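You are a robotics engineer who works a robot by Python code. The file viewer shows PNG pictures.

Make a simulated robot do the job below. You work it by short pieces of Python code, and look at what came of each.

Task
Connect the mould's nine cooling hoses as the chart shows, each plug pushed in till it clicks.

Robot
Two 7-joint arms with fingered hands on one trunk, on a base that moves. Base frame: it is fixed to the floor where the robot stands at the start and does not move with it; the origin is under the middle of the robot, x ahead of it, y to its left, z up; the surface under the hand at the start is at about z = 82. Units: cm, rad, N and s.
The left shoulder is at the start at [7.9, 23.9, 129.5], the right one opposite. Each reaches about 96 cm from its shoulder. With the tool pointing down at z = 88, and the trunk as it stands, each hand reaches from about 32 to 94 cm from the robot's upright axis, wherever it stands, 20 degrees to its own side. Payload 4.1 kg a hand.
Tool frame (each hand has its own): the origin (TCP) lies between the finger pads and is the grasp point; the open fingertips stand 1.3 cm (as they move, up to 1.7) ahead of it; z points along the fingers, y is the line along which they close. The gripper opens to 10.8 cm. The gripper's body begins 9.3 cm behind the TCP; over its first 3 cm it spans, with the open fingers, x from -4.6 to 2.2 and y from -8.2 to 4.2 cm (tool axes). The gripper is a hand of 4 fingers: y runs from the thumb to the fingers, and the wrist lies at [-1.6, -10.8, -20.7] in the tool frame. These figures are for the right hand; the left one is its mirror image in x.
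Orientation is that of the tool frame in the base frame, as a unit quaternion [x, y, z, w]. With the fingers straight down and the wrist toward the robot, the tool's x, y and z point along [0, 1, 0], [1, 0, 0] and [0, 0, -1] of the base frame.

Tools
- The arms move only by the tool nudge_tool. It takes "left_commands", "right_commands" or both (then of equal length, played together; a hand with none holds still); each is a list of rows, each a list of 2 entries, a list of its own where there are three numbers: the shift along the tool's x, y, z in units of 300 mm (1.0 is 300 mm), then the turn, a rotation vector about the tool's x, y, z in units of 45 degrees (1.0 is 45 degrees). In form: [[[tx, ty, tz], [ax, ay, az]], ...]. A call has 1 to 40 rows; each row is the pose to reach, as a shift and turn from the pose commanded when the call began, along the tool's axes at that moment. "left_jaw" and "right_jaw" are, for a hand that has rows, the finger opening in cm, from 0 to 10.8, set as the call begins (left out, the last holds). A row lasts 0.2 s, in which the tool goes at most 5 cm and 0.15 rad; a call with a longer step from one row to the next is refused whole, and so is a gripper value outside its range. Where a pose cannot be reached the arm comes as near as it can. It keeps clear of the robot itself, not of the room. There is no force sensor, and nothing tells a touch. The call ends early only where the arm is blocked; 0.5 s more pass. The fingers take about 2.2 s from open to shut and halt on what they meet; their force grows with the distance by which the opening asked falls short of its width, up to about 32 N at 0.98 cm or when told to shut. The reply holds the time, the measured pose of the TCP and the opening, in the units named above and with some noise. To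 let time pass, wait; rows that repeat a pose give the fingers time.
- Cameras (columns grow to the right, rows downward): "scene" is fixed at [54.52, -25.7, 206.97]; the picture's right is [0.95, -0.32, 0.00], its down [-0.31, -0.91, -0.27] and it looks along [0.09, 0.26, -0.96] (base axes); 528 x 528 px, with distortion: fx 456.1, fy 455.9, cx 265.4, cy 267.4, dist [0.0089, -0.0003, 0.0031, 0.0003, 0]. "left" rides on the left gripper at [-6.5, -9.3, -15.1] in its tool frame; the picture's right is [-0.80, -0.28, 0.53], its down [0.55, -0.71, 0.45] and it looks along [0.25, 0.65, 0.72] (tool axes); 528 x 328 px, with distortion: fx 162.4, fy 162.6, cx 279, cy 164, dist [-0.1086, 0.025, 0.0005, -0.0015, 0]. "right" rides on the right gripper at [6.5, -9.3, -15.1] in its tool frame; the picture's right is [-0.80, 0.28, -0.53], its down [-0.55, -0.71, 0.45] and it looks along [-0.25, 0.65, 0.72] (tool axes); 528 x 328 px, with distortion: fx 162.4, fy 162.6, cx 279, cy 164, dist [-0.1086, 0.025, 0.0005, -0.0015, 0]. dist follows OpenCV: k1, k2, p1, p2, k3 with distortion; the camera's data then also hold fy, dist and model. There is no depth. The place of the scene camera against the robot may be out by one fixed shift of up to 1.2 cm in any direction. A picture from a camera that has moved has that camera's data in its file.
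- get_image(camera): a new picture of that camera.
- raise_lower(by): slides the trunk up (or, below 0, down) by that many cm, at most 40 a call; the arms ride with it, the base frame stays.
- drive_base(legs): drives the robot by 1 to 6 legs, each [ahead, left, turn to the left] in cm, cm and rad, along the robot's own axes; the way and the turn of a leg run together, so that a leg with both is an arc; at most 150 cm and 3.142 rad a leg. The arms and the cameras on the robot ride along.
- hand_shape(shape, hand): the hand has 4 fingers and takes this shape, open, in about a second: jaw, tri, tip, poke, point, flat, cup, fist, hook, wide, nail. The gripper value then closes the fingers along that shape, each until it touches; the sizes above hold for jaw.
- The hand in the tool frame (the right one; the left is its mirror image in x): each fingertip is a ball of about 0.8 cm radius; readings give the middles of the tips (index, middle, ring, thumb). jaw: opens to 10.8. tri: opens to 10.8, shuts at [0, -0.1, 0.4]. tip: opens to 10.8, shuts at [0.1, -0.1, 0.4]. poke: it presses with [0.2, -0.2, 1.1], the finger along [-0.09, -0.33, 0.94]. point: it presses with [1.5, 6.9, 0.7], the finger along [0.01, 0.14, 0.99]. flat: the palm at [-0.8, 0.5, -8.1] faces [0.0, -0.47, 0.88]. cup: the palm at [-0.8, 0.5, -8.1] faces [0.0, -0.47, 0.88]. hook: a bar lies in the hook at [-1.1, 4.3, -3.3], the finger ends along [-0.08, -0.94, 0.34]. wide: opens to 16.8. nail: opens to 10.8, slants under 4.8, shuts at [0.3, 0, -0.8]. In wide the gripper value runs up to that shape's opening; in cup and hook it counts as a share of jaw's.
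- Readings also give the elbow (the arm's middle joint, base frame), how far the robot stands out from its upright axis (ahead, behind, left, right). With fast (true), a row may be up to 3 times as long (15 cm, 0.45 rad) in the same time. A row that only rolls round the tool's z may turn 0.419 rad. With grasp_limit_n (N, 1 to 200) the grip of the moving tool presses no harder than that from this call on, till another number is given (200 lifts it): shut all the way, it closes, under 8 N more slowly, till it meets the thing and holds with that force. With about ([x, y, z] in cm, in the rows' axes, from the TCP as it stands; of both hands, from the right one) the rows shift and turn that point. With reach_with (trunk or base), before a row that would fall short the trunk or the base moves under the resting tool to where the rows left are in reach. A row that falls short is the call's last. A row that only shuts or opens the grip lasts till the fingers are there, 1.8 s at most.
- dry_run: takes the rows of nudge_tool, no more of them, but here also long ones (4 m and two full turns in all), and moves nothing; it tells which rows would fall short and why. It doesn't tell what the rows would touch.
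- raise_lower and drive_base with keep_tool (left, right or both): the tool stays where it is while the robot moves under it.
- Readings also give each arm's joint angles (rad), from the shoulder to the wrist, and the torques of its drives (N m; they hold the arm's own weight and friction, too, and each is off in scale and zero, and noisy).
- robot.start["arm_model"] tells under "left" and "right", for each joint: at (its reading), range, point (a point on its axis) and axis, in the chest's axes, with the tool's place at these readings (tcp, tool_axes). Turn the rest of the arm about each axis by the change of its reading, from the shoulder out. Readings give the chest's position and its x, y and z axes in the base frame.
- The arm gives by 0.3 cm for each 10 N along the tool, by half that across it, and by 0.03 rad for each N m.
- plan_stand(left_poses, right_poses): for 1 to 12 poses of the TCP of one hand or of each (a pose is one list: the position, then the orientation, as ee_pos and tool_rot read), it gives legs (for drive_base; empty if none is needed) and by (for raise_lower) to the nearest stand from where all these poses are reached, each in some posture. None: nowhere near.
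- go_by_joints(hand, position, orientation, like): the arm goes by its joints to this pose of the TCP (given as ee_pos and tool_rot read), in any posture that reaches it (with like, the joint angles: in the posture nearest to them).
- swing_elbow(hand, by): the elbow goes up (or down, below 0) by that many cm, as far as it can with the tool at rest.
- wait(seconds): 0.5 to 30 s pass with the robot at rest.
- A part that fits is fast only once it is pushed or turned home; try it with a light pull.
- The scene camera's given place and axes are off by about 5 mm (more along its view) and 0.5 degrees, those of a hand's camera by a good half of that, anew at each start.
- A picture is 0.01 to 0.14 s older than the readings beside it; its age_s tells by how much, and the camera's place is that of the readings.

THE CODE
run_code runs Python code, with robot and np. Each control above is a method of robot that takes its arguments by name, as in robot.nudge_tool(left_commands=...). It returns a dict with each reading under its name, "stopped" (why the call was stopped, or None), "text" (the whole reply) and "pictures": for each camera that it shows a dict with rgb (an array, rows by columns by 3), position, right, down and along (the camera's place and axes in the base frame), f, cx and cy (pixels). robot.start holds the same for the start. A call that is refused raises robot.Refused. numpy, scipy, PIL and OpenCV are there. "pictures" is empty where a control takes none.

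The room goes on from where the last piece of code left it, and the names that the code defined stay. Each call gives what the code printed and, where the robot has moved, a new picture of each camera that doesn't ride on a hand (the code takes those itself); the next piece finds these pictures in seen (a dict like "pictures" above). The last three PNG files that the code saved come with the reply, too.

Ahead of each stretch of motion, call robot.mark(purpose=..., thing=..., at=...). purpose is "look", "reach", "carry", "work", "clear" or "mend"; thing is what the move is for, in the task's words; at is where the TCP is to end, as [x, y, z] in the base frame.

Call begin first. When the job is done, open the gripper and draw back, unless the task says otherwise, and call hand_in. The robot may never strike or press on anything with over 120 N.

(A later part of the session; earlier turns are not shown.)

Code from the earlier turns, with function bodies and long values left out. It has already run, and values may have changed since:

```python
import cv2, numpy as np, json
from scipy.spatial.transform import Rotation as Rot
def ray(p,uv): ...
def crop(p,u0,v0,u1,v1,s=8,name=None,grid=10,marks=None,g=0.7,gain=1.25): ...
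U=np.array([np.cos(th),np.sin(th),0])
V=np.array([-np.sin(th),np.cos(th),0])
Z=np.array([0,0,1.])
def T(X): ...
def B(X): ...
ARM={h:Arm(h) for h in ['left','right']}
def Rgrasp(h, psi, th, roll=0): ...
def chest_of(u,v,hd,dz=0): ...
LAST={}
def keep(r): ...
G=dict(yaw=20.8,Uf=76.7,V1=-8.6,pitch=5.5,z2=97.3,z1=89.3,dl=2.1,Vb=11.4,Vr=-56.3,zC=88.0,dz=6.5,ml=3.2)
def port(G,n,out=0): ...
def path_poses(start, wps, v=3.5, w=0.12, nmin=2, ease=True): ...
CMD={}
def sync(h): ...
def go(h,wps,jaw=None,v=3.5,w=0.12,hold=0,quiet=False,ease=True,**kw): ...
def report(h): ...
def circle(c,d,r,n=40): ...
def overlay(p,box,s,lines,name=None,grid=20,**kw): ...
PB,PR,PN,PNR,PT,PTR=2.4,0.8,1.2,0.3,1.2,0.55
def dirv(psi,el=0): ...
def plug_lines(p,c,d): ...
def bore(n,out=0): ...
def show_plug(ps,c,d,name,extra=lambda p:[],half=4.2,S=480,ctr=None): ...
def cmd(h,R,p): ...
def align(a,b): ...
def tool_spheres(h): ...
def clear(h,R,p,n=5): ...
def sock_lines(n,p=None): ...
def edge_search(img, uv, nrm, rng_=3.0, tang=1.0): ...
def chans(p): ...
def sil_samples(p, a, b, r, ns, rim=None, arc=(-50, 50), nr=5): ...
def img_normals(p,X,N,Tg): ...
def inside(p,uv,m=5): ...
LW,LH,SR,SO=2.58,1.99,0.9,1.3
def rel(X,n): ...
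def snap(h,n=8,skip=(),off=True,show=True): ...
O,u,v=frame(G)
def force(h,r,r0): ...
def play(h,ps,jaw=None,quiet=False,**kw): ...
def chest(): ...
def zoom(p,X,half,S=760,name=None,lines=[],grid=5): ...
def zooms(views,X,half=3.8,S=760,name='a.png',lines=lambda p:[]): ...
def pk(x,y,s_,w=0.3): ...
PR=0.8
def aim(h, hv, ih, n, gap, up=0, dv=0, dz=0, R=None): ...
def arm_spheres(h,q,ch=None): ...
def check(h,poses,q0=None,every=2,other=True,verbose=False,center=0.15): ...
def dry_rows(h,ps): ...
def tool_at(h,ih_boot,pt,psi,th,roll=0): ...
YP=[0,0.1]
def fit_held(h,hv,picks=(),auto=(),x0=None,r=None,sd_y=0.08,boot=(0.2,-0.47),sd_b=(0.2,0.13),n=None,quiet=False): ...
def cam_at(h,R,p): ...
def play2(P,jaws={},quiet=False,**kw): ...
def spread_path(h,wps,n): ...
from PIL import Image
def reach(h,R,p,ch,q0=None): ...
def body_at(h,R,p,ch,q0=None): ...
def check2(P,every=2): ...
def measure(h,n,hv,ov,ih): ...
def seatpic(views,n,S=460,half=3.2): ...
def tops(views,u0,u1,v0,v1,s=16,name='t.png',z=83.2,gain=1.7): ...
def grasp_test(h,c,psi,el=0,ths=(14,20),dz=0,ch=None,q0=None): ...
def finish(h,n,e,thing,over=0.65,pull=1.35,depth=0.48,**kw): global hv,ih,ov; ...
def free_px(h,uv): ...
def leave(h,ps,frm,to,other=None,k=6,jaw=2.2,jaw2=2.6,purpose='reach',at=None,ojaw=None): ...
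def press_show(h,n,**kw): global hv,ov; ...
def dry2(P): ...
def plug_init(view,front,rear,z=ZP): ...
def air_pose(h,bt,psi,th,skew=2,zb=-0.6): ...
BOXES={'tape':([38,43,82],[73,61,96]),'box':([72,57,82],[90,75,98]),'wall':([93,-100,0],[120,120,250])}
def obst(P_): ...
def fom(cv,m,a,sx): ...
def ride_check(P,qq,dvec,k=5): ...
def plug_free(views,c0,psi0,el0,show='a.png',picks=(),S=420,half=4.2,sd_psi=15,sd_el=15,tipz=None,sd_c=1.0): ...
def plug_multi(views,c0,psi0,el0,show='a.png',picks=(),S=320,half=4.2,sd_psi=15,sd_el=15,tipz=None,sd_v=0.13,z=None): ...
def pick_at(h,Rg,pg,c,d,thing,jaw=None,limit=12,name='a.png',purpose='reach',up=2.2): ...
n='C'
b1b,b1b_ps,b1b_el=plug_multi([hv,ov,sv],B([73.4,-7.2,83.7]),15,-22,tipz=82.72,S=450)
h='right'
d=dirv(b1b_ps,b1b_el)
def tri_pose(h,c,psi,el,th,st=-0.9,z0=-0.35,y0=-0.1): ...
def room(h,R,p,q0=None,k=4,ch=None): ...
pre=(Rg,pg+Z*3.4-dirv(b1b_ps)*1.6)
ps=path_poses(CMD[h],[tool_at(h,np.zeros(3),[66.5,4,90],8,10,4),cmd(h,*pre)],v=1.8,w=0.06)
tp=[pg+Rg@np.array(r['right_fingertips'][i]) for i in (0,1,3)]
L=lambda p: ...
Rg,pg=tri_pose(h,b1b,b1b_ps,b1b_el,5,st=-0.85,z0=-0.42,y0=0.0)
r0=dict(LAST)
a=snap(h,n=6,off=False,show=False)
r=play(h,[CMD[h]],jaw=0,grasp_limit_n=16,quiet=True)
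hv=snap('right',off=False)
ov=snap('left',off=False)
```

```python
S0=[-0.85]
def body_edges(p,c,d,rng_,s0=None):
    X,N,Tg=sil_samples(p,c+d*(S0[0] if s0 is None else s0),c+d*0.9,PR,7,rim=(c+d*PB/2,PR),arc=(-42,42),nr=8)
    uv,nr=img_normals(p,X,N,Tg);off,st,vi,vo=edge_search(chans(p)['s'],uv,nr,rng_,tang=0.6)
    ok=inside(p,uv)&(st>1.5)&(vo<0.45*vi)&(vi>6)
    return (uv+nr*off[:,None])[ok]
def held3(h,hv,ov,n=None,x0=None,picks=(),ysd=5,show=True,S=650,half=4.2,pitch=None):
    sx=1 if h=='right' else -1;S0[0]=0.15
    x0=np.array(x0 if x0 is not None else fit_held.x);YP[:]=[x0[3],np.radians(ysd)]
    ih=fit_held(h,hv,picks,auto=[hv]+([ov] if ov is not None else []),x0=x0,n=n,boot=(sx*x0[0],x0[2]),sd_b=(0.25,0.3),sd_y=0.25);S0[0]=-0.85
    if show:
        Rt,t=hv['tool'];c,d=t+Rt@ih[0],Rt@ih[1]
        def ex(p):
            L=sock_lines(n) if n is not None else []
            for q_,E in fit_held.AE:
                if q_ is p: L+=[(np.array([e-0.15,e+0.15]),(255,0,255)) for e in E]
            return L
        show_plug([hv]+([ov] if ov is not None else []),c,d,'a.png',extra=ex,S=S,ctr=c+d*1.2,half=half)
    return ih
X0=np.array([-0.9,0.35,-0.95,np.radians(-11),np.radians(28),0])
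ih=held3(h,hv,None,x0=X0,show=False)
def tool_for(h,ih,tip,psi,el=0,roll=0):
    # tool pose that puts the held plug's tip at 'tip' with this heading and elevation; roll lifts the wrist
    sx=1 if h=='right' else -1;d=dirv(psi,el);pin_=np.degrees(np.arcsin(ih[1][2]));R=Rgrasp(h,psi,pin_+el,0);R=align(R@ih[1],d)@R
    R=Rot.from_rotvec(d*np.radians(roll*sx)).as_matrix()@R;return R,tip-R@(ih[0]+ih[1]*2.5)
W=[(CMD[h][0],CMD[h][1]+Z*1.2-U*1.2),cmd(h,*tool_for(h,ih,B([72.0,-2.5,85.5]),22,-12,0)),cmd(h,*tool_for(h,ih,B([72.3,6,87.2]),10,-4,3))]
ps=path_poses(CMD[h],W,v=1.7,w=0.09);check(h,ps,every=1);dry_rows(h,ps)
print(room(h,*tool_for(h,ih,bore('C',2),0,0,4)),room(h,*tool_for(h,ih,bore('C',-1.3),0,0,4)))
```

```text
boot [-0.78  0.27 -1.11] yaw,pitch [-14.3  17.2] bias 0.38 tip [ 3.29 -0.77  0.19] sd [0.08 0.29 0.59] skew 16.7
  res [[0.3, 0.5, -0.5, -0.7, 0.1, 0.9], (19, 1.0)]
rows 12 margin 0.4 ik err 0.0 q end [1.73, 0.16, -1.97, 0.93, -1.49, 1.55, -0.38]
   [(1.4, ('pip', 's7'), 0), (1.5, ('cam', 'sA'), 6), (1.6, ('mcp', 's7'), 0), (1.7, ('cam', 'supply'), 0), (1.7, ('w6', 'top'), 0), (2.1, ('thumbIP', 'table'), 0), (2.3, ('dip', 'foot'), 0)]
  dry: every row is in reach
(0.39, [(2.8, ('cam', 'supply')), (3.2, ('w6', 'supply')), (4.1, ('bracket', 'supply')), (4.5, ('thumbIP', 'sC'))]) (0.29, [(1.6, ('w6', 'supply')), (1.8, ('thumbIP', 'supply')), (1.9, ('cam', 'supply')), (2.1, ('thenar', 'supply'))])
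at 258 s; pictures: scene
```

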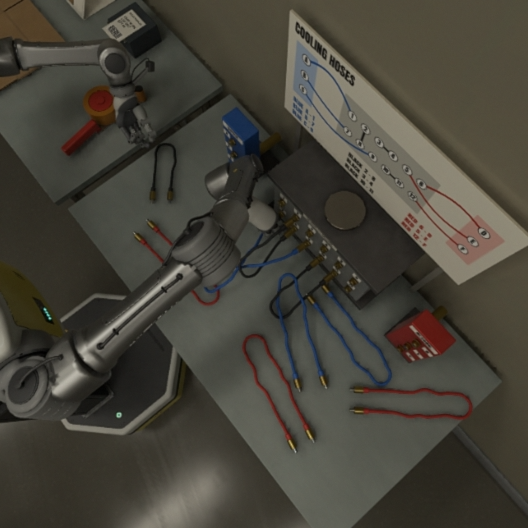

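```python
def ih_of(h,x):
    sx=1 if h=='right' else -1;d=np.array([sx*np.cos(x[3])*np.cos(x[4]),np.sin(x[3])*np.cos(x[4]),np.sin(x[4])]);return x[:3]+d*1.9,d
X0=np.array([-0.8,0.3,-1.0,np.radians(-12),np.radians(26),0]);ih=ih_of(h,X0)
W=[(CMD[h][0],CMD[h][1]+Z*1.2-U*1.4),cmd(h,*tool_for(h,ih,B([71.0,-2.5,85.3]),22,-14,0)),cmd(h,*tool_for(h,ih,B([71.8,6,87.0]),10,-5,3))]
ps=path_poses(CMD[h],W,v=1.7,w=0.09);check(h,ps,every=1)
robot.mark(purpose='carry',thing='second plug of the blue hose C-9, to socket C',at=tool_for(h,ih,bore('C',2),0,0,4)[1].round(1).tolist())
r=play(h,ps,jaw=0,grasp_limit_n=24);print(r['right_fingertips'])
hv=snap('right');ov=snap('left')
ih=held3(h,hv,ov,x0=X0)
```

```text
rows 12 margin 0.4 ik err 0.0 q end [1.77, 0.19, -1.98, 1.08, -1.6, 1.49, -0.2]
   [(1.4, ('pip', 's7'), 0), (1.6, ('mcp', 's7'), 0), (1.7, ('cam', 'supply'), 0), (1.7, ('w6', 'top'), 0), (2.1, ('thumbIP', 'table'), 0), (2.2, ('ring', 'h_k2'), 1), (2.3, ('dip', 'foot'), 0)]
right t 260.8 T [68.62  5.74 86.74] err [ 0.06 -0.16 -0.09] [-0.08 -0.1  -0.14] [ 5. -3.  3.] w 0.87 tips [1.07, 1.47, 0.39] [0.13, -0.94, 0.22] 
  q [1.83, 0.17, -2.09, 1.12, -1.49, 1.41, -0.18] tau [22.58, 8.56, 4.96, -4.01, -0.13, 0.38, -0.05] chest z 118.49
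[[1.07, 1.47, 0.39], [-1.06, 0.93, 0.33], [-2.65, -0.37, -7.08], [0.13, -0.94, 0.22]]
  right edges 40 11 mad 0.1 corr [-0.13 -0.05 -0.06] [-1.4  1.7 -0.5] bias [ 0.47 -0.28]
  off [ 0.15 -0.12 -0.04] [ 5.4 -0.8  1.6]
  left edges 15 2 mad 0.07 corr [ 0.05  0.37 -0.13] [-0.4  2.3  0.5] bias [ 0.3  -0.97]
  off [-0.02 -0.41  0.36] [-0.5  0.1 -0.9]
boot [-0.46  0.53 -1.39] yaw,pitch [-11.3  42.4] bias 0.04 tip [ 2.73 -0.11  1.57] sd [0.07 0.09 0.11] skew 21.3
  res [[0.9, 1.4, -1.3, 0.1, 0.8, -0.4], (20, 0.6), (16, 0.8)]
at 265 s; pictures: scene, a.png
```

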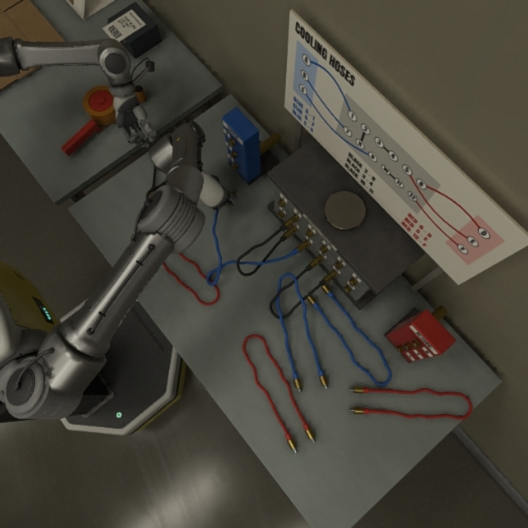

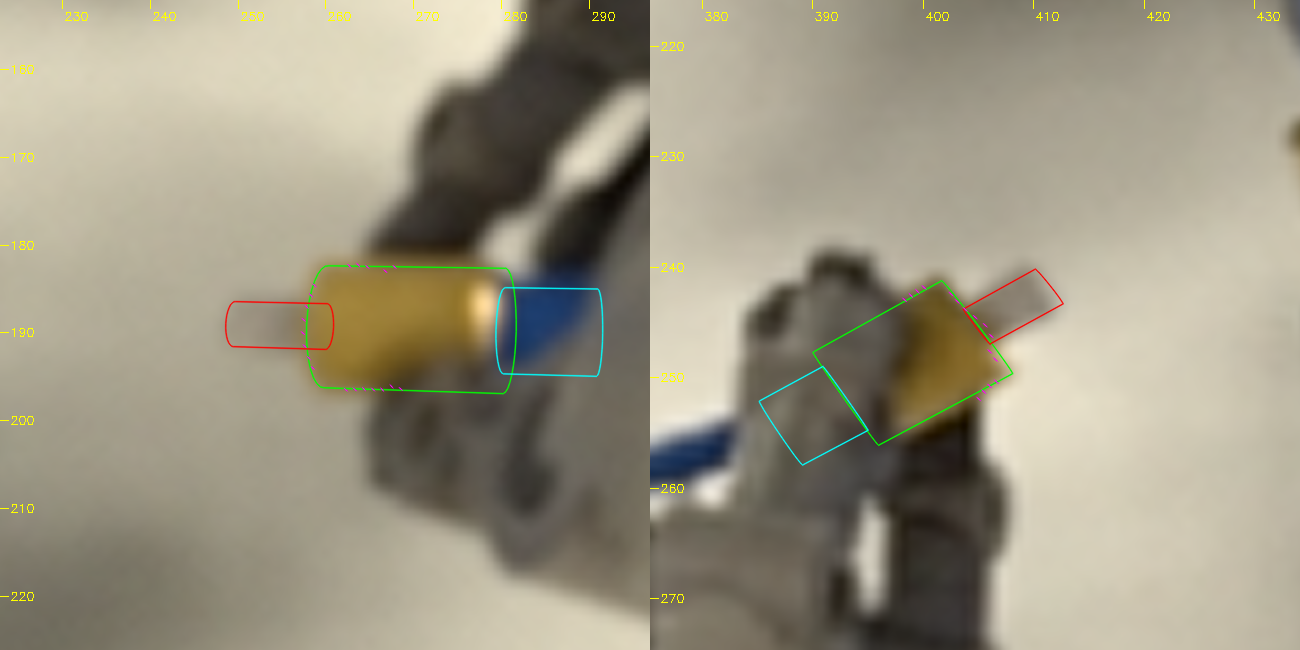

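```python
r=keep(robot.wait(seconds=0.5));print(r['time_s'],r['right_gripper_width'],r['right_fingertips'])
hv=snap('right');ov=snap('left')
ih=held3(h,hv,ov,half=5.5)
Rt,t=hv['tool'];d_=T(Rt@ih[1]);print('world heading,el',np.degrees([np.arctan2(d_[1],d_[0]),np.arcsin(d_[2])]).round(1),'tip',T(t+Rt@(ih[0]+ih[1]*2.5)).round(2))
for ro in (0,5,10):
    R,p=tool_for(h,ih,bore('C',-1.3),0,0,ro);print(ro,room(h,R,p),clear(h,R,p,2),reach(h,R,p,chest()))
```

```text
265.7 0.78 [[1.05, 1.47, 0.48], [-1.1, 0.75, 0.35], [-2.65, -0.37, -7.08], [0.19, -0.78, 0.21]]
  right edges 40 12 mad 0.1 corr [-0.13 -0.05 -0.06] [-1.4  1.9 -0.5] bias [ 0.47 -0.29]
  off [ 0.15 -0.12 -0.05] [ 5.3 -0.6  1.6]
  left edges 15 4 mad 0.07 corr [ 0.05  0.37 -0.1 ] [-0.4  2.9  0.4] bias [ 0.29 -1.13]
  off [-0.03 -0.43  0.33] [-0.6 -0.3 -0.5]
boot [-0.33  0.77 -1.47] yaw,pitch [-14.6  47.2] bias 0.09 tip [2.57 0.02 1.76] sd [0.07 0.1  0.1 ] skew 20.9
  res [[1.5, 0.5, -0.3, -0.7, 1.0, -0.2], (22, 1.2), (16, 0.8)]
world heading,el [ 11.2 -26.1] tip [71.8   5.72 86.1 ]
0 (0.25, [(2.4, ('dip', 'sC')), (2.4, ('thumbIP', 'supply')), (3.7, ('mid', 'sC')), (4.3, ('pip', 'sC'))]) [(2.36, 'thumbIP', 'supply'), (2.37, 'dip', 'sC')] (0.3, 0.71, 10.5, 'w6')
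5 (0.3, [(2.4, ('dip', 'sC')), (2.4, ('thumbIP', 'supply')), (3.7, ('mid', 'sC')), (4.3, ('pip', 'sC'))]) [(2.36, 'thumbIP', 'supply'), (2.37, 'dip', 'sC')] (0.35, 0.79, 9.7, 'w6')
10 (0.35, [(2.4, ('dip', 'sC')), (2.4, ('thumbIP', 'supply')), (3.7, ('mid', 'sC')), (4.3, ('pip', 'sC'))]) [(2.36, 'thumbIP', 'supply'), (2.37, 'dip', 'sC')] (0.41, 0.86, 8.9, 'w6')
at 266 s; pictures: scene, a.png
```

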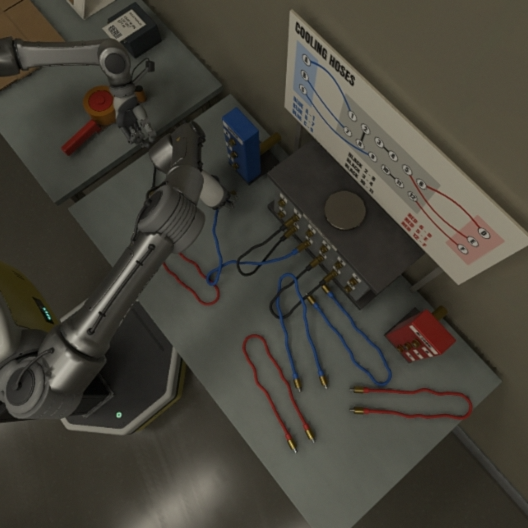

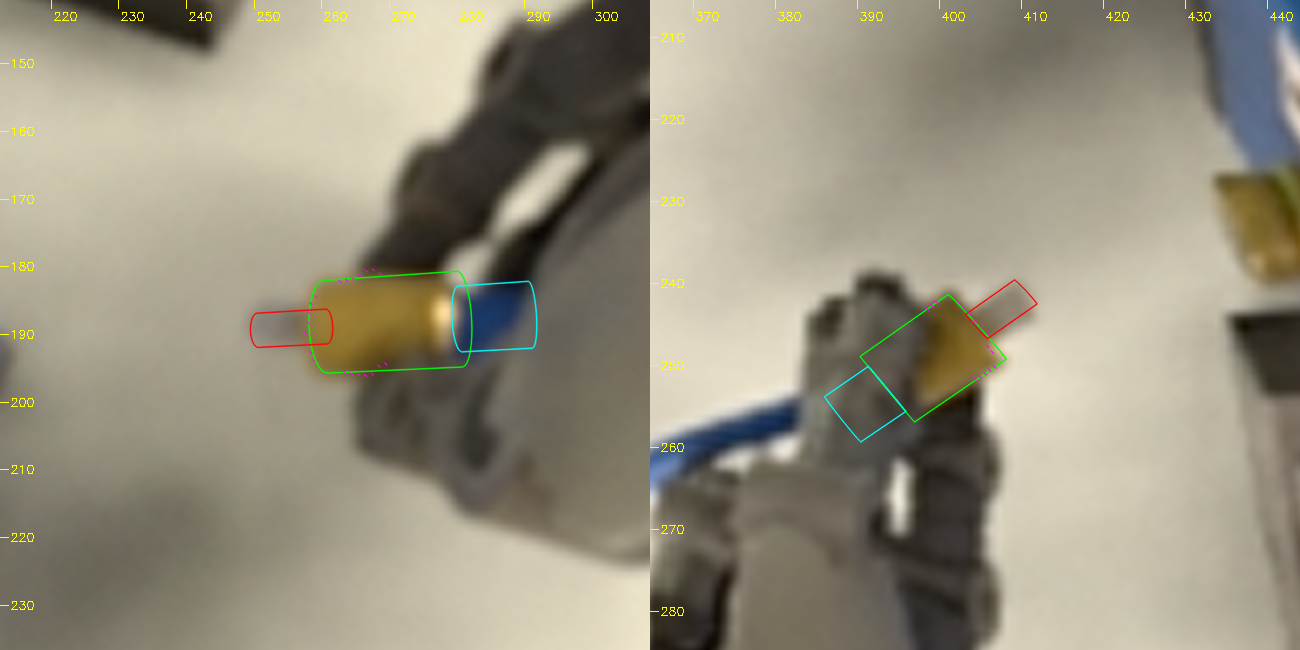

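```python
Rt,t=hv['tool'];c,d=t+Rt@ih[0],Rt@ih[1]
zooms([hv,ov],c-d*0.3,half=4.2,S=780)
print(T(hv['position']),T(ov['position']))
```

```text
[ 69.35762934  14.70674954 103.64075616] [ 70.86811263  39.46226049 104.74906166]
at 266 s; pictures: a.png
```

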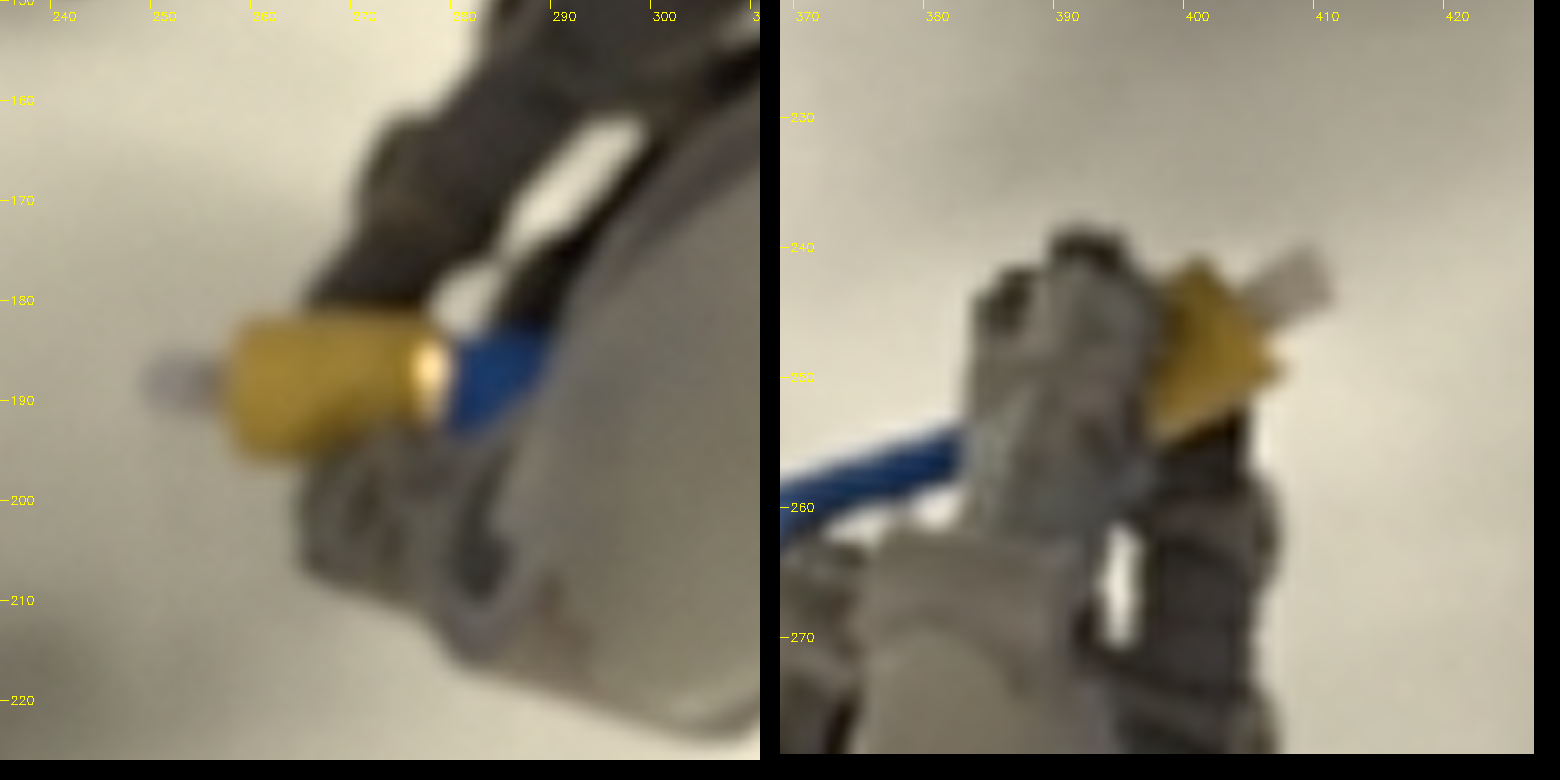

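```python
picks=[pk(147,385,2.5,0.5),pk(260,320,'body',0.4),pk(350,313,'body',0.4),pk(420,314,'body',0.4),pk(270,460,'body',0.4),pk(500,330,'boot',0.7),pk(460,435,'boot',0.7),
 pk(1322,272,2.5,0.4),pk(1170,440,'body',0.3),pk(1240,402,'body',0.3),pk(1200,257,'body',0.4),pk(960,452,None,1.0)]
ih=held3(h,hv,ov,x0=np.array([-0.6,0.4,-1.2,np.radians(-12),np.radians(36),0]),picks=picks,ysd=8,half=4.2)
Rt,t=hv['tool'];d_=T(Rt@ih[1]);print('world heading,el',np.degrees([np.arctan2(d_[1],d_[0]),np.arcsin(d_[2])]).round(1),'tip',T(t+Rt@(ih[0]+ih[1]*2.5)).round(2))
```

```text
boot [-0.48  0.81 -1.26] yaw,pitch [-14.4  41.9] bias 0.08 tip [ 2.69 -0.01  1.68] sd [0.03 0.05 0.05] skew 20.9
  res [[1.7, 0.5, -0.2, -0.3, 0.8, -0.3], [0.1, 0.4], [-1.1], [0.2], [-0.4], [0.7], [0.3], [0.0], [1.3, -1.1], [0.5], [0.7], [0.6], [-1.6], (22, 1.3), (19, 0.8)]
world heading,el [ 11.4 -20.8] tip [71.89  5.74 86.22]
at 266 s; pictures: a.png
```

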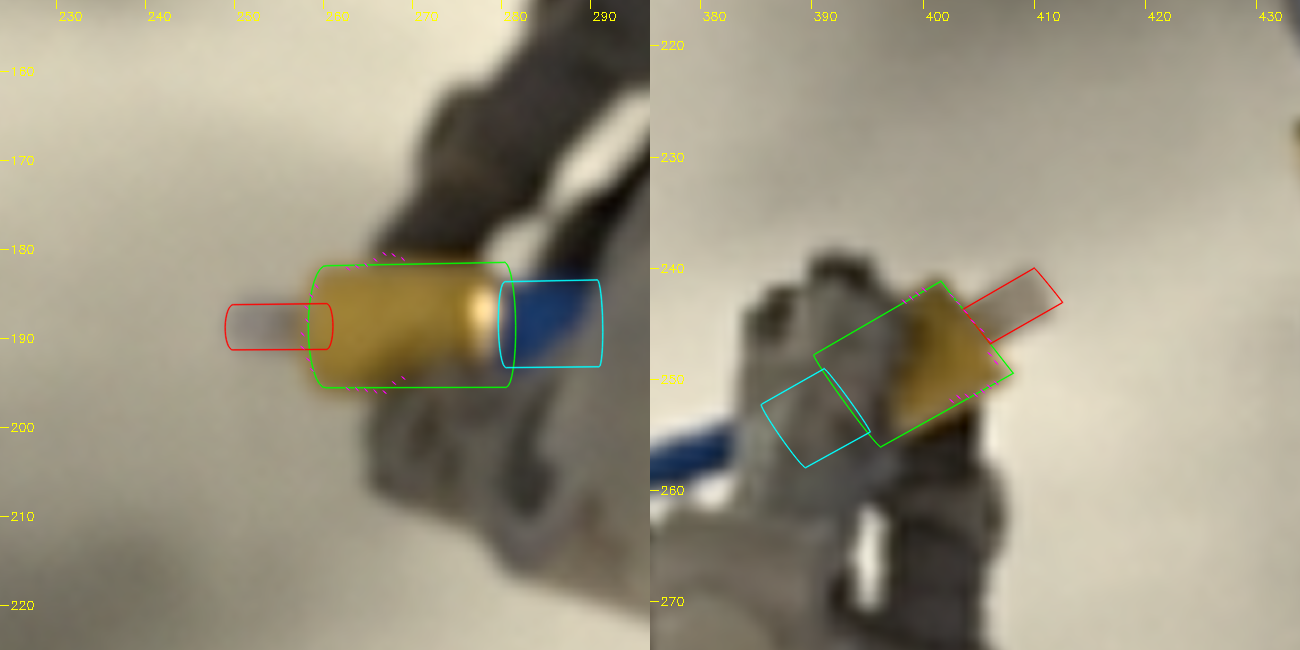

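```python
Rn,pn=tool_for(h,ih,bore('C',2.1)+v*0.24,0,1.5,8);print(room(h,Rn,pn))
ps=path_poses(CMD[h],[cmd(h,Rn,pn)],v=1.3,w=0.075);check(h,ps,every=1)
r=play(h,ps);print(r['right_fingertips'])
hv=snap('right');ov=snap('left')
X1=fit_held.x.copy()
ih=held3(h,hv,ov,n='C',x0=X1,half=4.6,S=720)
e=measure(h,n,hv,ov,ih);print(e.round(2))
```

```text
(0.37, [(5.5, ('dip', 'sC')), (5.5, ('thumbIP', 'sC')), (6.9, ('mid', 'sC')), (7.2, ('pip', 'sC'))])
rows 8 margin 0.38 ik err 0.0 q end [1.79, -0.02, -2.03, 0.95, -1.66, 1.51, 0.25]
   [(4.0, ('ring', 'table'), 7), (4.9, ('mid', 'table'), 6), (4.9, ('thumbIP', 'sC'), 3), (5.0, ('thumbIP', 'table'), 0), (5.0, ('wrist', 'other thumbIP'), 7), (5.2, ('dip', 'table'), 0), (5.3, ('w6', 'other thumbIP'), 7)]
right t 267.8 T [69.9  11.91 87.75] err [ 0.1  -0.14 -0.05] [ 0.05 -0.11 -0.14] [-4.  1. -1.] w 0.08 tips [0.88, 0.94, 0.39] [0.31, 0.12, 0.0] 
  q [1.83, -0.03, -2.09, 0.97, -1.6, 1.47, 0.27] tau [21.79, 8.67, 3.92, -4.62, -0.37, 0.54, -0.06] chest z 118.42
[[0.88, 0.94, 0.39], [-0.97, 0.25, 0.05], [-2.65, -0.37, -7.08], [0.31, 0.12, 0.0]]
  right edges 50 5 mad 0.08 corr [-0.18 -0.02  0.02] [-1.6  0.  -0.6] bias [ 0.49 -0.16]
  off [ 0.28 -0.13 -0.04] [-2.8  1.8 -0.4]
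  left edges 15 3 mad 0.04 corr [ 0.07  0.39 -0.12] [-1.4  1.7 -0.3] bias [ 0.33 -0.08]
  off [-0.04 -0.45  0.36] [-0.7  1.4 -0.3]
boot [-0.63  0.63 -1.37] yaw,pitch [-17.3  24.5] bias 0.13 tip [ 3.19 -0.56  0.46] sd [0.1  0.36 0.31] skew 34.8
  res [[0.2, -0.6, -0.4, -0.6, 0.3, -0.1], [-0.3, -0.4, 0.1, -0.0, 0.5]]
  tip gap,left,up [2.35 0.69 1.3 ] dir [ 2.8 18.6]
   right across [-0.    0.87 -0.5 ] socket mid 0.2 dia 1.59 step [16. 17.] | plug mid -0.14 dia 1.05 step [3. 1.]
   left across [-0.    0.5  -0.87] socket mid 0.11 dia 1.79 step [18. 18.] | plug mid -0.12 dia 1.78 step [-0.  1.]
   direct: tip left,up [0.34 1.36]  socket is off the model by [0.24 0.01]
[2.35 0.46 1.34]
at 268 s; pictures: scene, a.png
```

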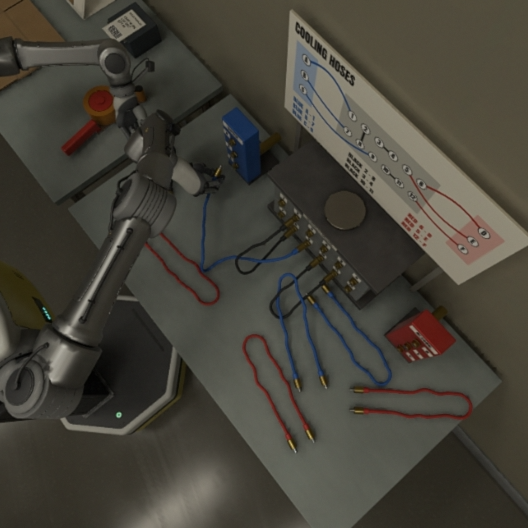

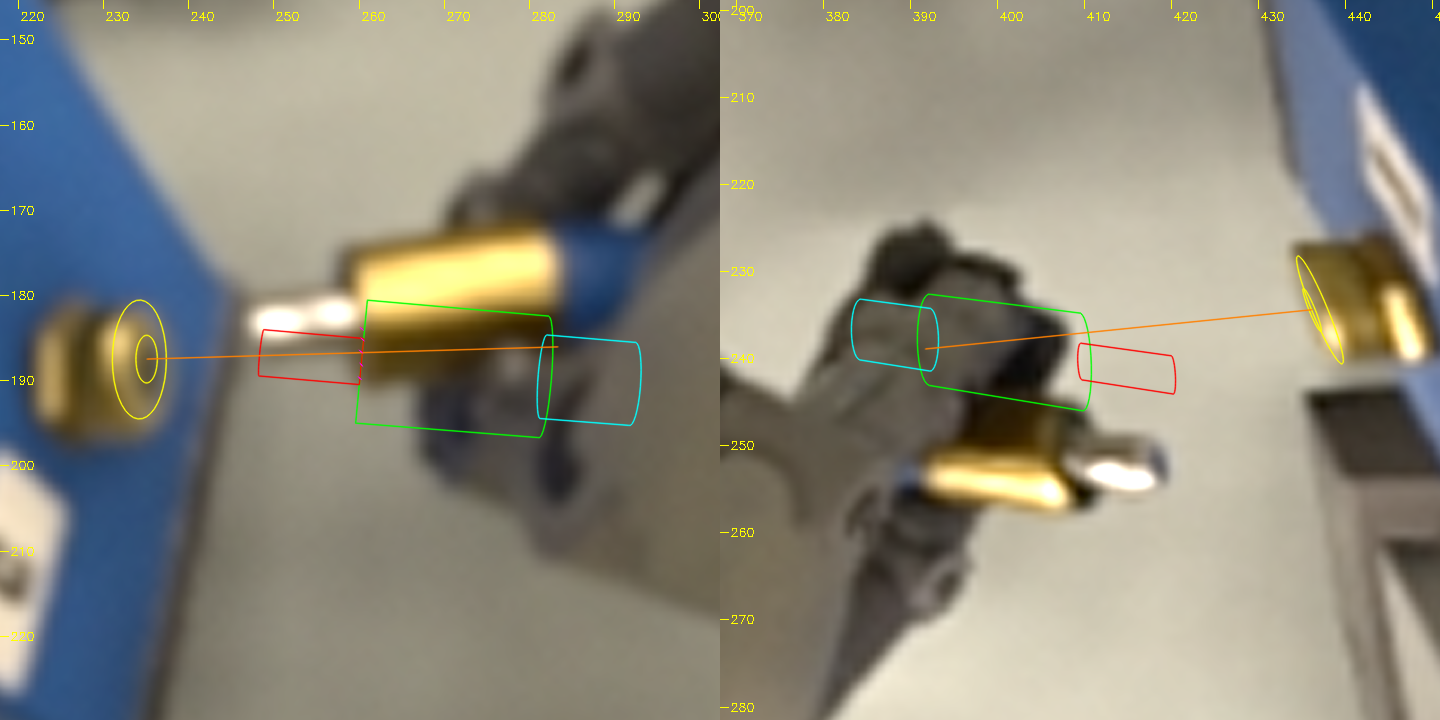

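```python
sv=snap('scene')
Image.fromarray(np.hstack([crop(sv,150,140,330,320,s=4,gain=1.7,g=0.8),crop(ov,300,188,480,328,s=720/140,gain=1.7,g=0.8)[:720]])).save('b.png')
Image.fromarray(crop(hv,0,0,528,328,s=2.6,gain=1.8,g=0.8)).save('c.png')
pk3=[(hv,2.5,np.array([247.5,183.3]),0.6),(ov,2.5,np.array([418.5,252.3]),0.6),(hv,-1.2,np.array([282.5,179.5]),0.8),(ov,-1.2,np.array([391.5,250]),1.0)]
X=[];
for s_ in (2.5,-1.2):
    L=[(p,uv) for p,ss,uv,w in pk3 if ss==s_];A=np.zeros((3,3));b_=np.zeros(3)
    for p,uv in L:
        dd=np.squeeze(ray(p,uv));dd=dd/np.linalg.norm(dd);M=np.eye(3)-np.outer(dd,dd);A+=M;b_+=M@p['position']
    X.append(np.linalg.solve(A,b_))
d_=T(X[0]-X[1]);print(T(X[0]),T(X[1]),np.linalg.norm(d_))
pc,pps,pel=plug_multi([hv,ov,sv],X[1]+(X[0]-X[1])*1.2/3.7,np.degrees(np.arctan2(d_[1],d_[0])),np.degrees(np.arcsin(d_[2]/np.linalg.norm(d_))),picks=pk3,S=480)
Rt,t=hv['tool'];print('in tool: centre',(Rt.T@(pc-t)).round(2),'dir',(Rt.T@dirv(pps,pel)).round(2))
```

```text
[72.10926295 12.36815114 91.52006845] [68.80642832 11.44050071 90.48577625] 3.583156742415408
plug [69.77 11.71 90.83 17.33 15.12  0.14] [20, 17, 22] boot [67.97 11.14 90.32] tip z 91.48 offs [-0.07 -0.02  0.15  0.01  0.05  0.  ]
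in tool: centre [ 1.83 -0.15 -2.43] dir [ 0.76 -0.49  0.43]
at 268 s; pictures: b.png, c.png, a.png
```

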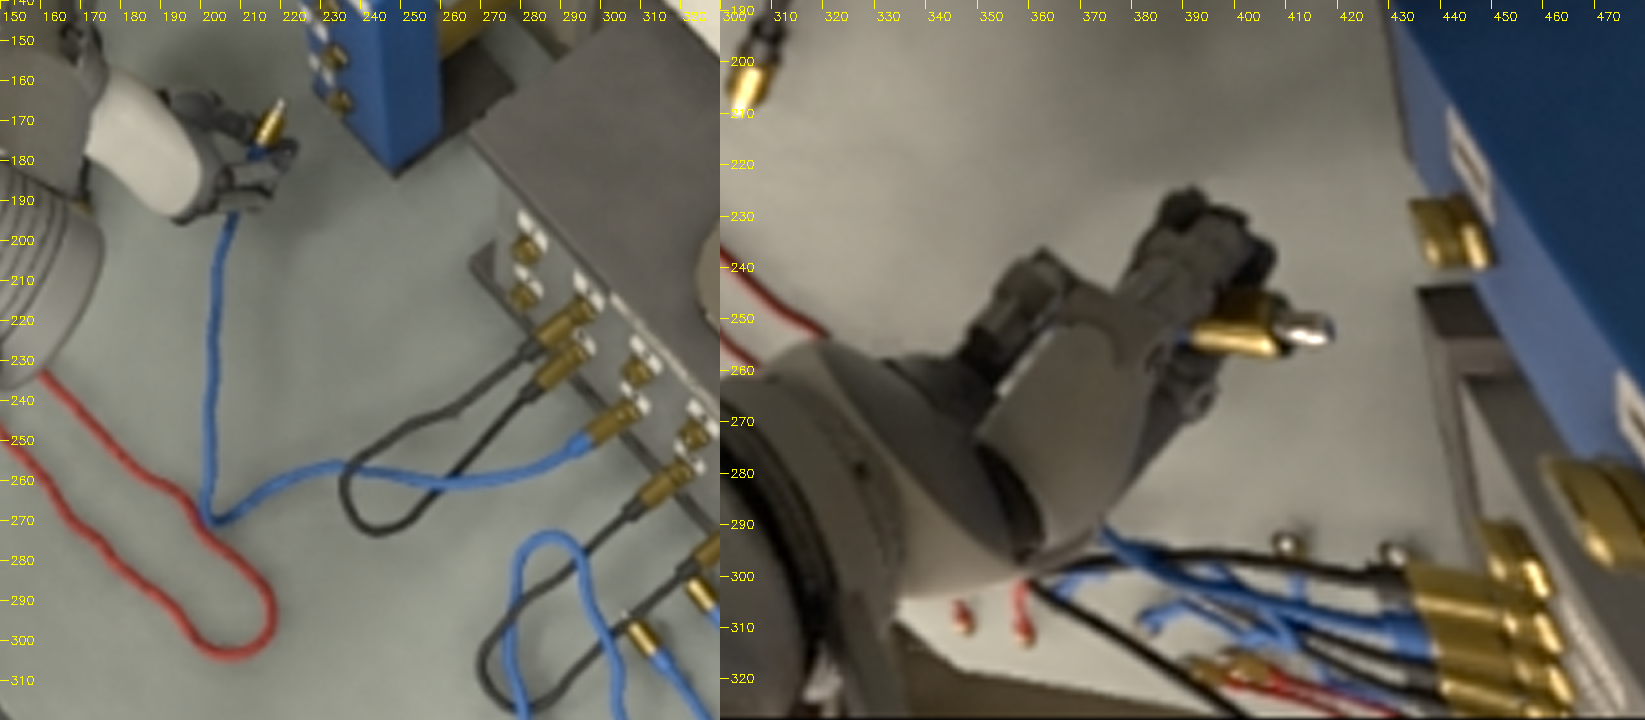

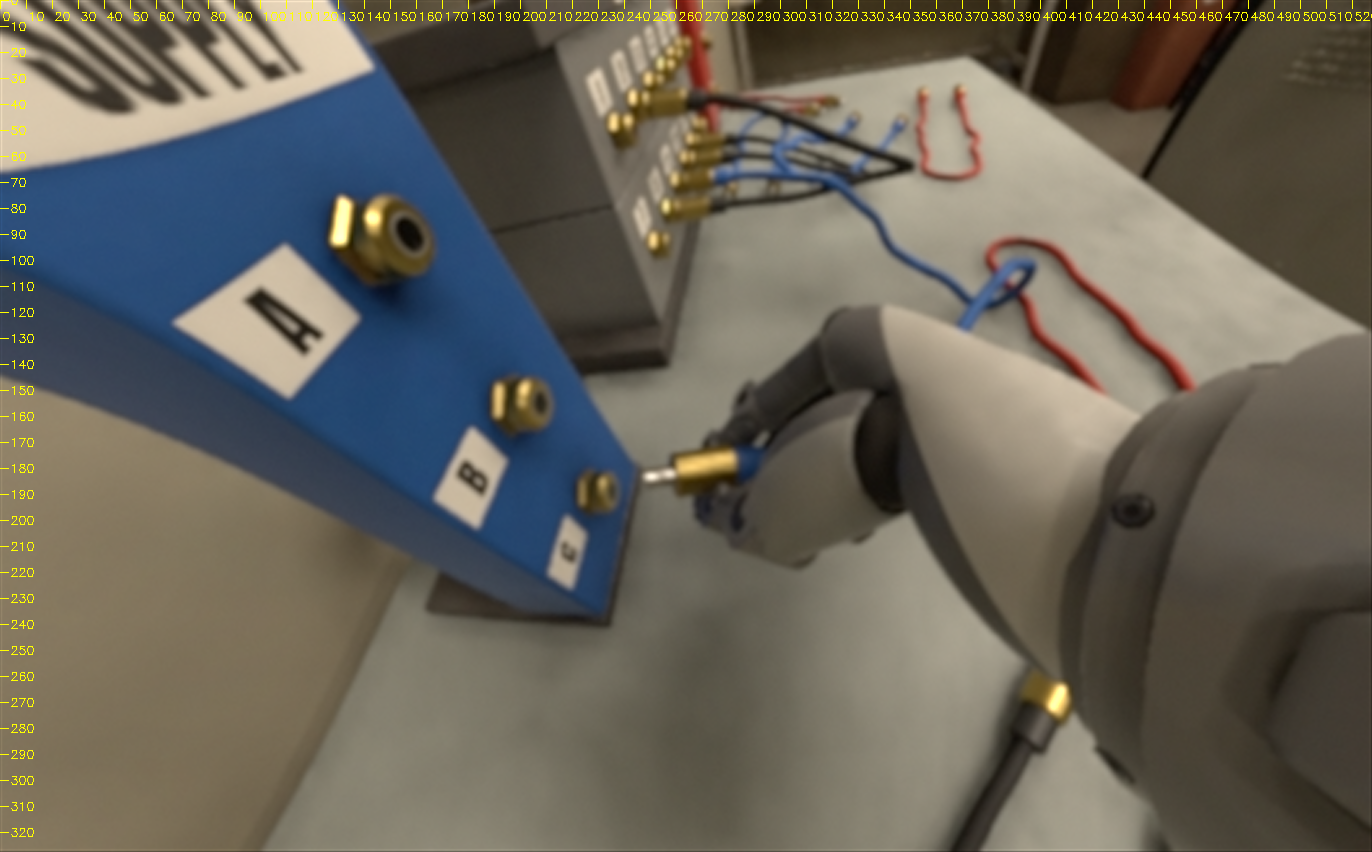

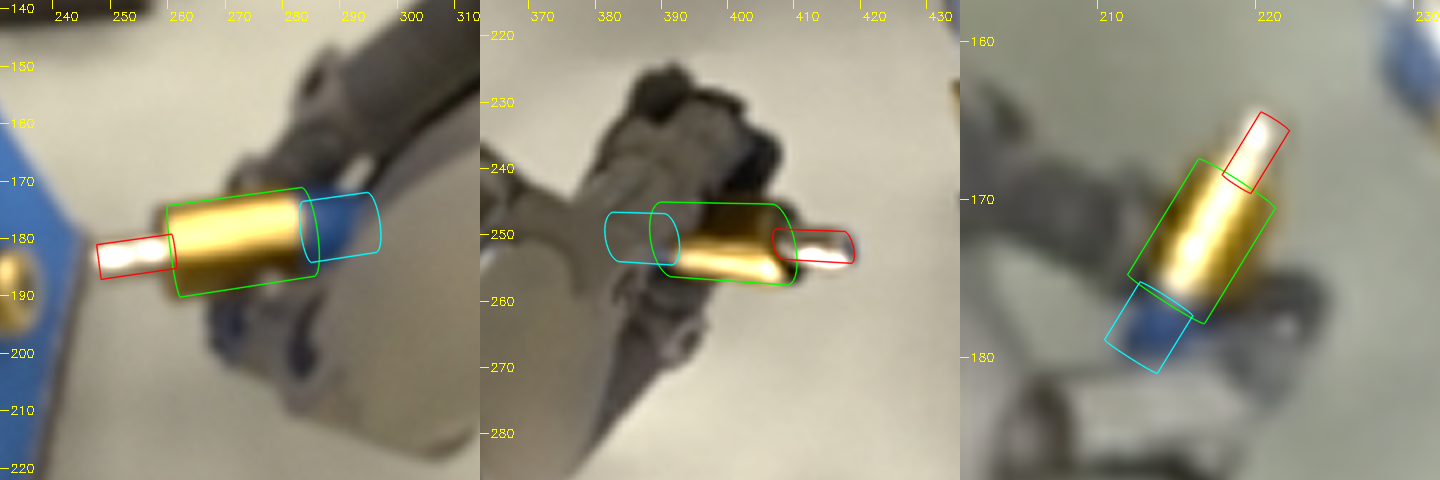

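```python
print(G)
ims=[]
for m in 'ABC':
    ims.append(zoom(hv,bore(m),2.2,420,lines=sock_lines(m))[0])
Image.fromarray(np.hstack(ims)).save('a.png')
```

```text
{'yaw': np.float64(21.07967115639595), 'Uf': np.float64(76.59118410218356), 'V1': np.float64(-8.939582172526418), 'pitch': np.float64(5.484802600339043), 'z2': np.float64(97.61692469261668), 'z1': np.float64(89.67157716205558), 'dl': 2.1, 'Vb': np.float64(11.036609907848497), 'Vr': np.float64(-56.44684471904134), 'zC': np.float64(88.4004021423077), 'dz': np.float64(6.446434528588686), 'ml': 3.2}
at 268 s; pictures: a.png
```

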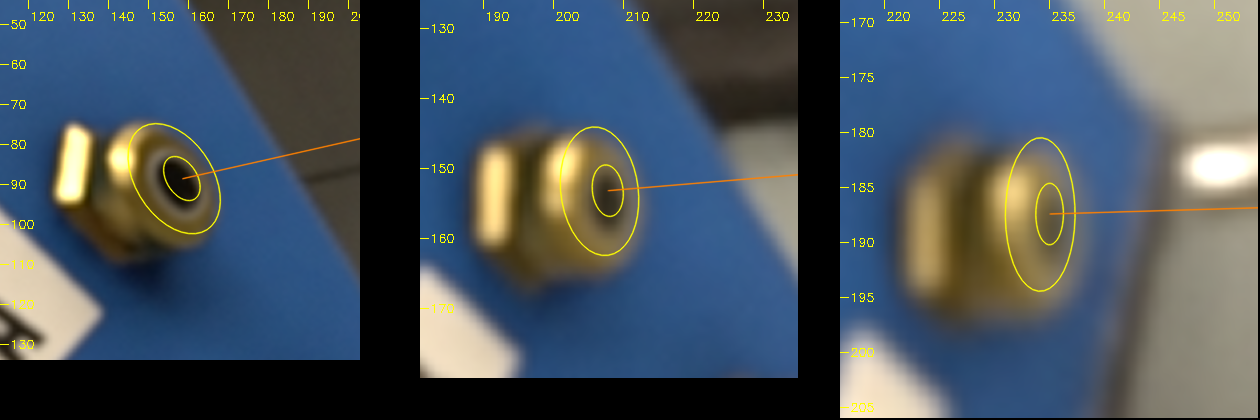

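```python
BOFF={m:v*0.24 for m in 'ABC'};BOFF.update({m:-v*0.22 for m in 'DEF'})
def bore(n,out=0): return port(G,n,SO+out)+(Z*-0.25 if isinstance(n,int) else BOFF[n])
hv=snap('right');ov=snap('left')
pk3=[(hv,2.5,np.array([247.5,183.3]),0.6),(ov,2.5,np.array([418.5,252.3]),0.6)]
pc,pps,pel=plug_multi([hv,ov,sv],pc,pps,pel,picks=pk3,S=480,sd_v=0.07)
Rt,t=hv['tool'];ih=(Rt.T@(pc-t),Rt.T@dirv(pps,pel));print(ih)
Rn,pn=aim(h,hv,ih,'C',2.0);print(T(pn),np.degrees(Rot.from_matrix(Rn@Rt.T).magnitude()),room(h,Rn,pn),room(h,Rn,pn+u*3.6,k=6),clear(h,Rn,pn+u*3.6,3))
for ro in (-10,10):
    R=Rot.from_rotvec(u*np.radians(ro)).as_matrix()@Rn;p=bore('C',-1.6)-R@(ih[0]+ih[1]*2.5);print(ro,room(h,R,p,k=5),T(cam_at(h,R,p)['position']).round(1))
```

```text
right edges 50 6 mad 0.07 corr [-0.18 -0.01  0.03] [-1.3  0.1 -0.7] bias [ 0.49 -0.19]
  off [ 0.28 -0.13 -0.04] [-3.   1.9 -0.5]
  left edges 15 5 mad 0.1 corr [0.24 0.41 0.04] [0.4 1.5 0.1] bias [0.37 0.05]
  off [ 0.02 -0.59  0.18] [ 0.6  0.4 -1.2]
plug [69.78 11.73 90.76 16.15 14.71  0.14] [19, 17, 21] boot [67.97 11.21 90.26] tip z 91.39 offs [-0.06 -0.07  0.19  0.05  0.02 -0.  ]
(array([ 1.79143889, -0.17263216, -2.36912268]), array([ 0.76450444, -0.46731057,  0.44402003]))
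[70.22772082 11.42177136 85.45723315] 21.505260356600797 (0.2, [(3.8, ('thumbIP', 'sC')), (4.1, ('cam', 'supply')), (4.4, ('w6', 'supply')), (4.8, ('thenar', 'supply'))]) (0.03, [(0.5, ('thumbIP', 'supply')), (1.2, ('thenar', 'supply')), (2.5, ('dip', 'sC')), (3.0, ('cam', 'supply')), (3.2, ('wrist', 'sC')), (3.6, ('pip', 'sC'))]) [(0.47, 'thumbIP', 'supply'), (1.21, 'thenar', 'supply'), (2.5, 'dip', 'sC')]
-10 (0.03, [(0.5, ('thumbIP', 'supply')), (1.2, ('thenar', 'supply')), (2.5, ('dip', 'sC')), (3.2, ('wrist', 'sC')), (3.6, ('pip', 'sC'))]) [ 76.4  22.  100.7]
10 (0.13, [(0.3, ('cam', 'supply')), (0.3, ('w6', 'supply')), (0.5, ('thumbIP', 'supply')), (1.2, ('thenar', 'supply')), (1.3, ('bracket', 'supply'))]) [ 76.4  17.2 103.6]
at 268 s; pictures: a.png
```

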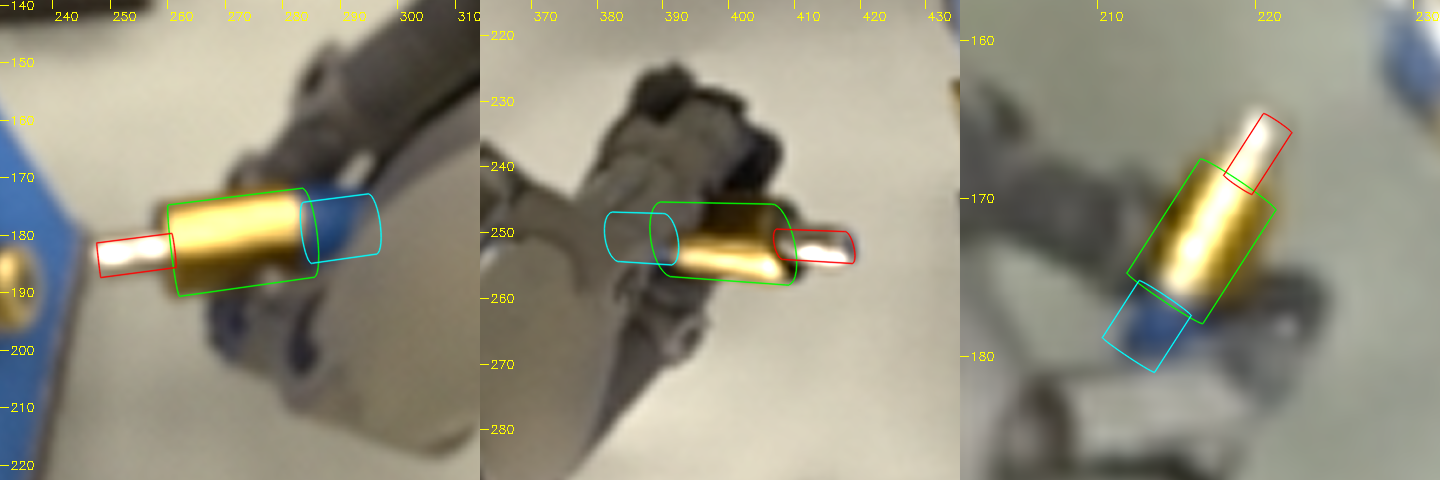

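```python
ch3=chest_of(2,14,0,-11)
Rn,pn=aim(h,hv,ih,'C',2.0)
SL=body_at('left',*CMD['left'],ch3)
qL2,e_=ARM['left'].ik(ch3[1].T@(CMD['left'][1]-ch3[0]),ch3[1].T@CMD['left'][0],np.array(LAST['left_joint angles']),it=60,center=0.03);print('left',qL2.round(2),ARM['left'].margin(qL2))
for R,p in [CMD[h],(Rn,pn),(Rn,pn+u*3.8)]:
    S=body_at(h,R,p,ch3);print(room(h,R,p,ch=ch3,k=5),min((round(float(np.linalg.norm(c-c2)-r_-r2),1),a,b_) for a,c,r_ in S for b_,c2,r2 in SL))
```

```text
left [ 1.12  1.06 -1.27  1.44 -1.05  1.34 -0.94] 0.6636153915253344
(0.46, [(5.6, ('thumbIP', 'sC')), (5.7, ('dip', 'sC')), (7.0, ('mid', 'sC')), (7.4, ('pip', 'sC')), (7.5, ('thenar', 'sB'))]) (5.0, 'wrist', 'thumbIP')
(0.38, [(3.8, ('thumbIP', 'sC')), (4.1, ('cam', 'supply')), (4.3, ('w6', 'supply')), (4.8, ('thenar', 'supply')), (5.6, ('bracket', 'supply'))]) (2.3, 'w6', 'thenar')
(0.36, [(0.3, ('thumbIP', 'supply')), (1.0, ('thenar', 'supply')), (2.1, ('w6', 'supply')), (2.3, ('dip', 'sC')), (3.0, ('cam', 'supply'))]) (3.8, 'w6', 'thenar')
at 268 s; pictures: none, as the robot has not moved
```

```python
BOXES['tape']=([38,43,82],[73,61,92])
robot.mark(purpose='carry',thing='second plug of the blue hose C-9, to socket C',at=pn.round(1).tolist())
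r=keep(robot.drive_base(legs=[[0,8,0]],keep_tool='both'));print(r['stopped'],T(r['chest position']));report('right');report('left')
sync('right');sync('left')
hv=snap('right');ov=snap('left')
Rn,pn=aim(h,hv,ih,'C',2.0)
ps=path_poses(CMD[h],[cmd(h,Rn,pn)],v=0.8,w=0.06);pl=spread_path('left',[(CMD['left'][0],CMD['left'][1]+V*3-U*0.5)],len(ps))
P={h:ps,'left':pl};check2(P);
if dry2(P):
    r=play2(P);print(r['right_fingertips'])
    hv=snap('right');ov=snap('left');sv=snap('scene')
    Rt,t=hv['tool'];c,d=t+Rt@ih[0],Rt@ih[1];d_=T(d)
    pc,pps,pel=plug_multi([hv,ov,sv],c,np.degrees(np.arctan2(d_[1],d_[0])),np.degrees(np.arcsin(d_[2])),S=500,sd_v=0.07,show=None)
    show_plug([hv,ov,sv],pc,dirv(pps,pel),'a.png',extra=lambda p:sock_lines('C'),S=520,ctr=pc+u*1.5,half=5)
    print('tip',rel(pc+dirv(pps,pel)*2.5,'C').round(2),'in tool',(Rt.T@(pc-t)).round(2),(Rt.T@dirv(pps,pel)).round(2))
```

```text
None [  2.620229    13.93793385 118.53      ]
right t 271.0 T [69.93 11.87 87.7 ] err [ 0.26 -0.12 -0.1 ] [-0.06 -0.2  -0.2 ] [-3.  2. -0.] w 0.0 tips [1.11, 0.88, 0.5] [0.24, 0.38, 0.02] 
  q [1.85, 0.15, -2.13, 1.23, -1.66, 1.4, 0.37] tau [22.16, 8.89, 4.03, -4.45, -0.27, 0.55, -0.09] chest z 118.53
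left t 271.0 T [60.09 29.42 92.76] err [-0.13 -0.31 -0.04] [-0.15 -0.23  0.13] [ 2.  2. -3.] w 2.61 tips [-0.2, 2.04, -0.72] [0.03, -2.15, -0.85] 
  q [1.11, 1.06, -1.24, 1.46, -1.07, 1.35, -0.92] tau [21.59, 11.61, 9.28, 0.87, 1.46, -0.05, 0.09] chest z 118.53
  right edges 50 6 mad 0.06 corr [-0.04 -0.12  0.04] [-0.3  0.1 -0.4] bias [ 0.5  -0.15]
  off [ 0.2  -0.07  0.1 ] [ 1.1  0.7 -0.3]
  left edges 20 10 mad 0.12 corr [ 0.11  0.37 -0.22] [-0.3  1.6  0.2] bias [ 0.36 -0.51]
  off [ 0.12 -0.31  0.26] [-0.7 -1.1  0.5]
rows 9 margins {'right': np.float64(0.36), 'left': np.float64(0.64)} ik 0.0 {'right': [1.7, 0.1, -2.0, 0.8, -1.5, 1.7, 0.1], 'left': [1.1, 1.1, -1.3, 1.4, -1.0, 1.4, -1.0]}
  arms (3.9, (6, 'thumbIP', 'w6')) [(1.0, ('l', 'mcp', 'tape'), 4), (2.8, ('r', 'ring', 'table'), 8), (3.2, ('r', 'mid', 'table'), 8), (3.4, ('r', 'thumbIP', 'table'), 8), (3.6, ('r', 'dip', 'table'), 8), (3.7, ('l', 'wrist', 'tape'), 4)]
  dry2: every row is in reach
right t 273.3 T [70.12 11.46 85.3 ] err [ 0.18  0.02 -0.02] [-0.01 -0.09 -0.11] [-1. -0.  5.] w 0.0 tips [1.11, 0.88, 0.5] [0.24, 0.38, 0.02] 
  q [1.68, 0.09, -2.01, 0.81, -1.49, 1.64, 0.08] tau [23.7, 6.97, 3.99, -4.05, -0.05, 0.61, -0.12] chest z 118.5
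left t 273.3 T [59.71 32.49 92.61] err [ 0.07  0.07 -0.19] [ 0.16  0.07 -0.11] [-0.  0.  0.] w 2.61 tips [-0.2, 2.04, -0.72] [0.03, -2.15, -0.85] 
  q [1.09, 1.12, -1.23, 1.46, -1.06, 1.37, -0.97] tau [20.83, 12.17, 9.27, 0.73, 1.49, 0.0, 0.08] chest z 118.5
[[1.11, 0.88, 0.5], [-1.01, -0.41, -0.17], [-2.65, -0.37, -7.08], [0.24, 0.38, 0.02]]
  right edges 24 11 mad 0.08 corr [ 0.01 -0.07  0.08] [2.3 1.7 2. ] bias [ 0.39 -0.65]
  off [ 0.11 -0.12 -0.01] [-3.5  0.2  2.6]
  left edges 13 1 mad 0.06 corr [ 0.04  0.23 -0.05] [-0.9  3.2  0.5] bias [0.43 0.68]
  off [ 0.1  -0.15 -0.03] [-2.3 -1.7  2.2]
plug [ 7.066e+01  1.083e+01  8.821e+01 -3.220e+00 -7.000e-02  2.600e-01] [17, 17, 22] boot [68.72 10.94 88.21] tip z 88.21 offs [-0.01 -0.07  0.01  0.07  0.   -0.02]
tip [ 1.97 -0.57 -0.19] in tool [ 2.01  0.12 -2.17] [ 0.79 -0.41  0.46]
at 273 s; pictures: scene, a.png
```

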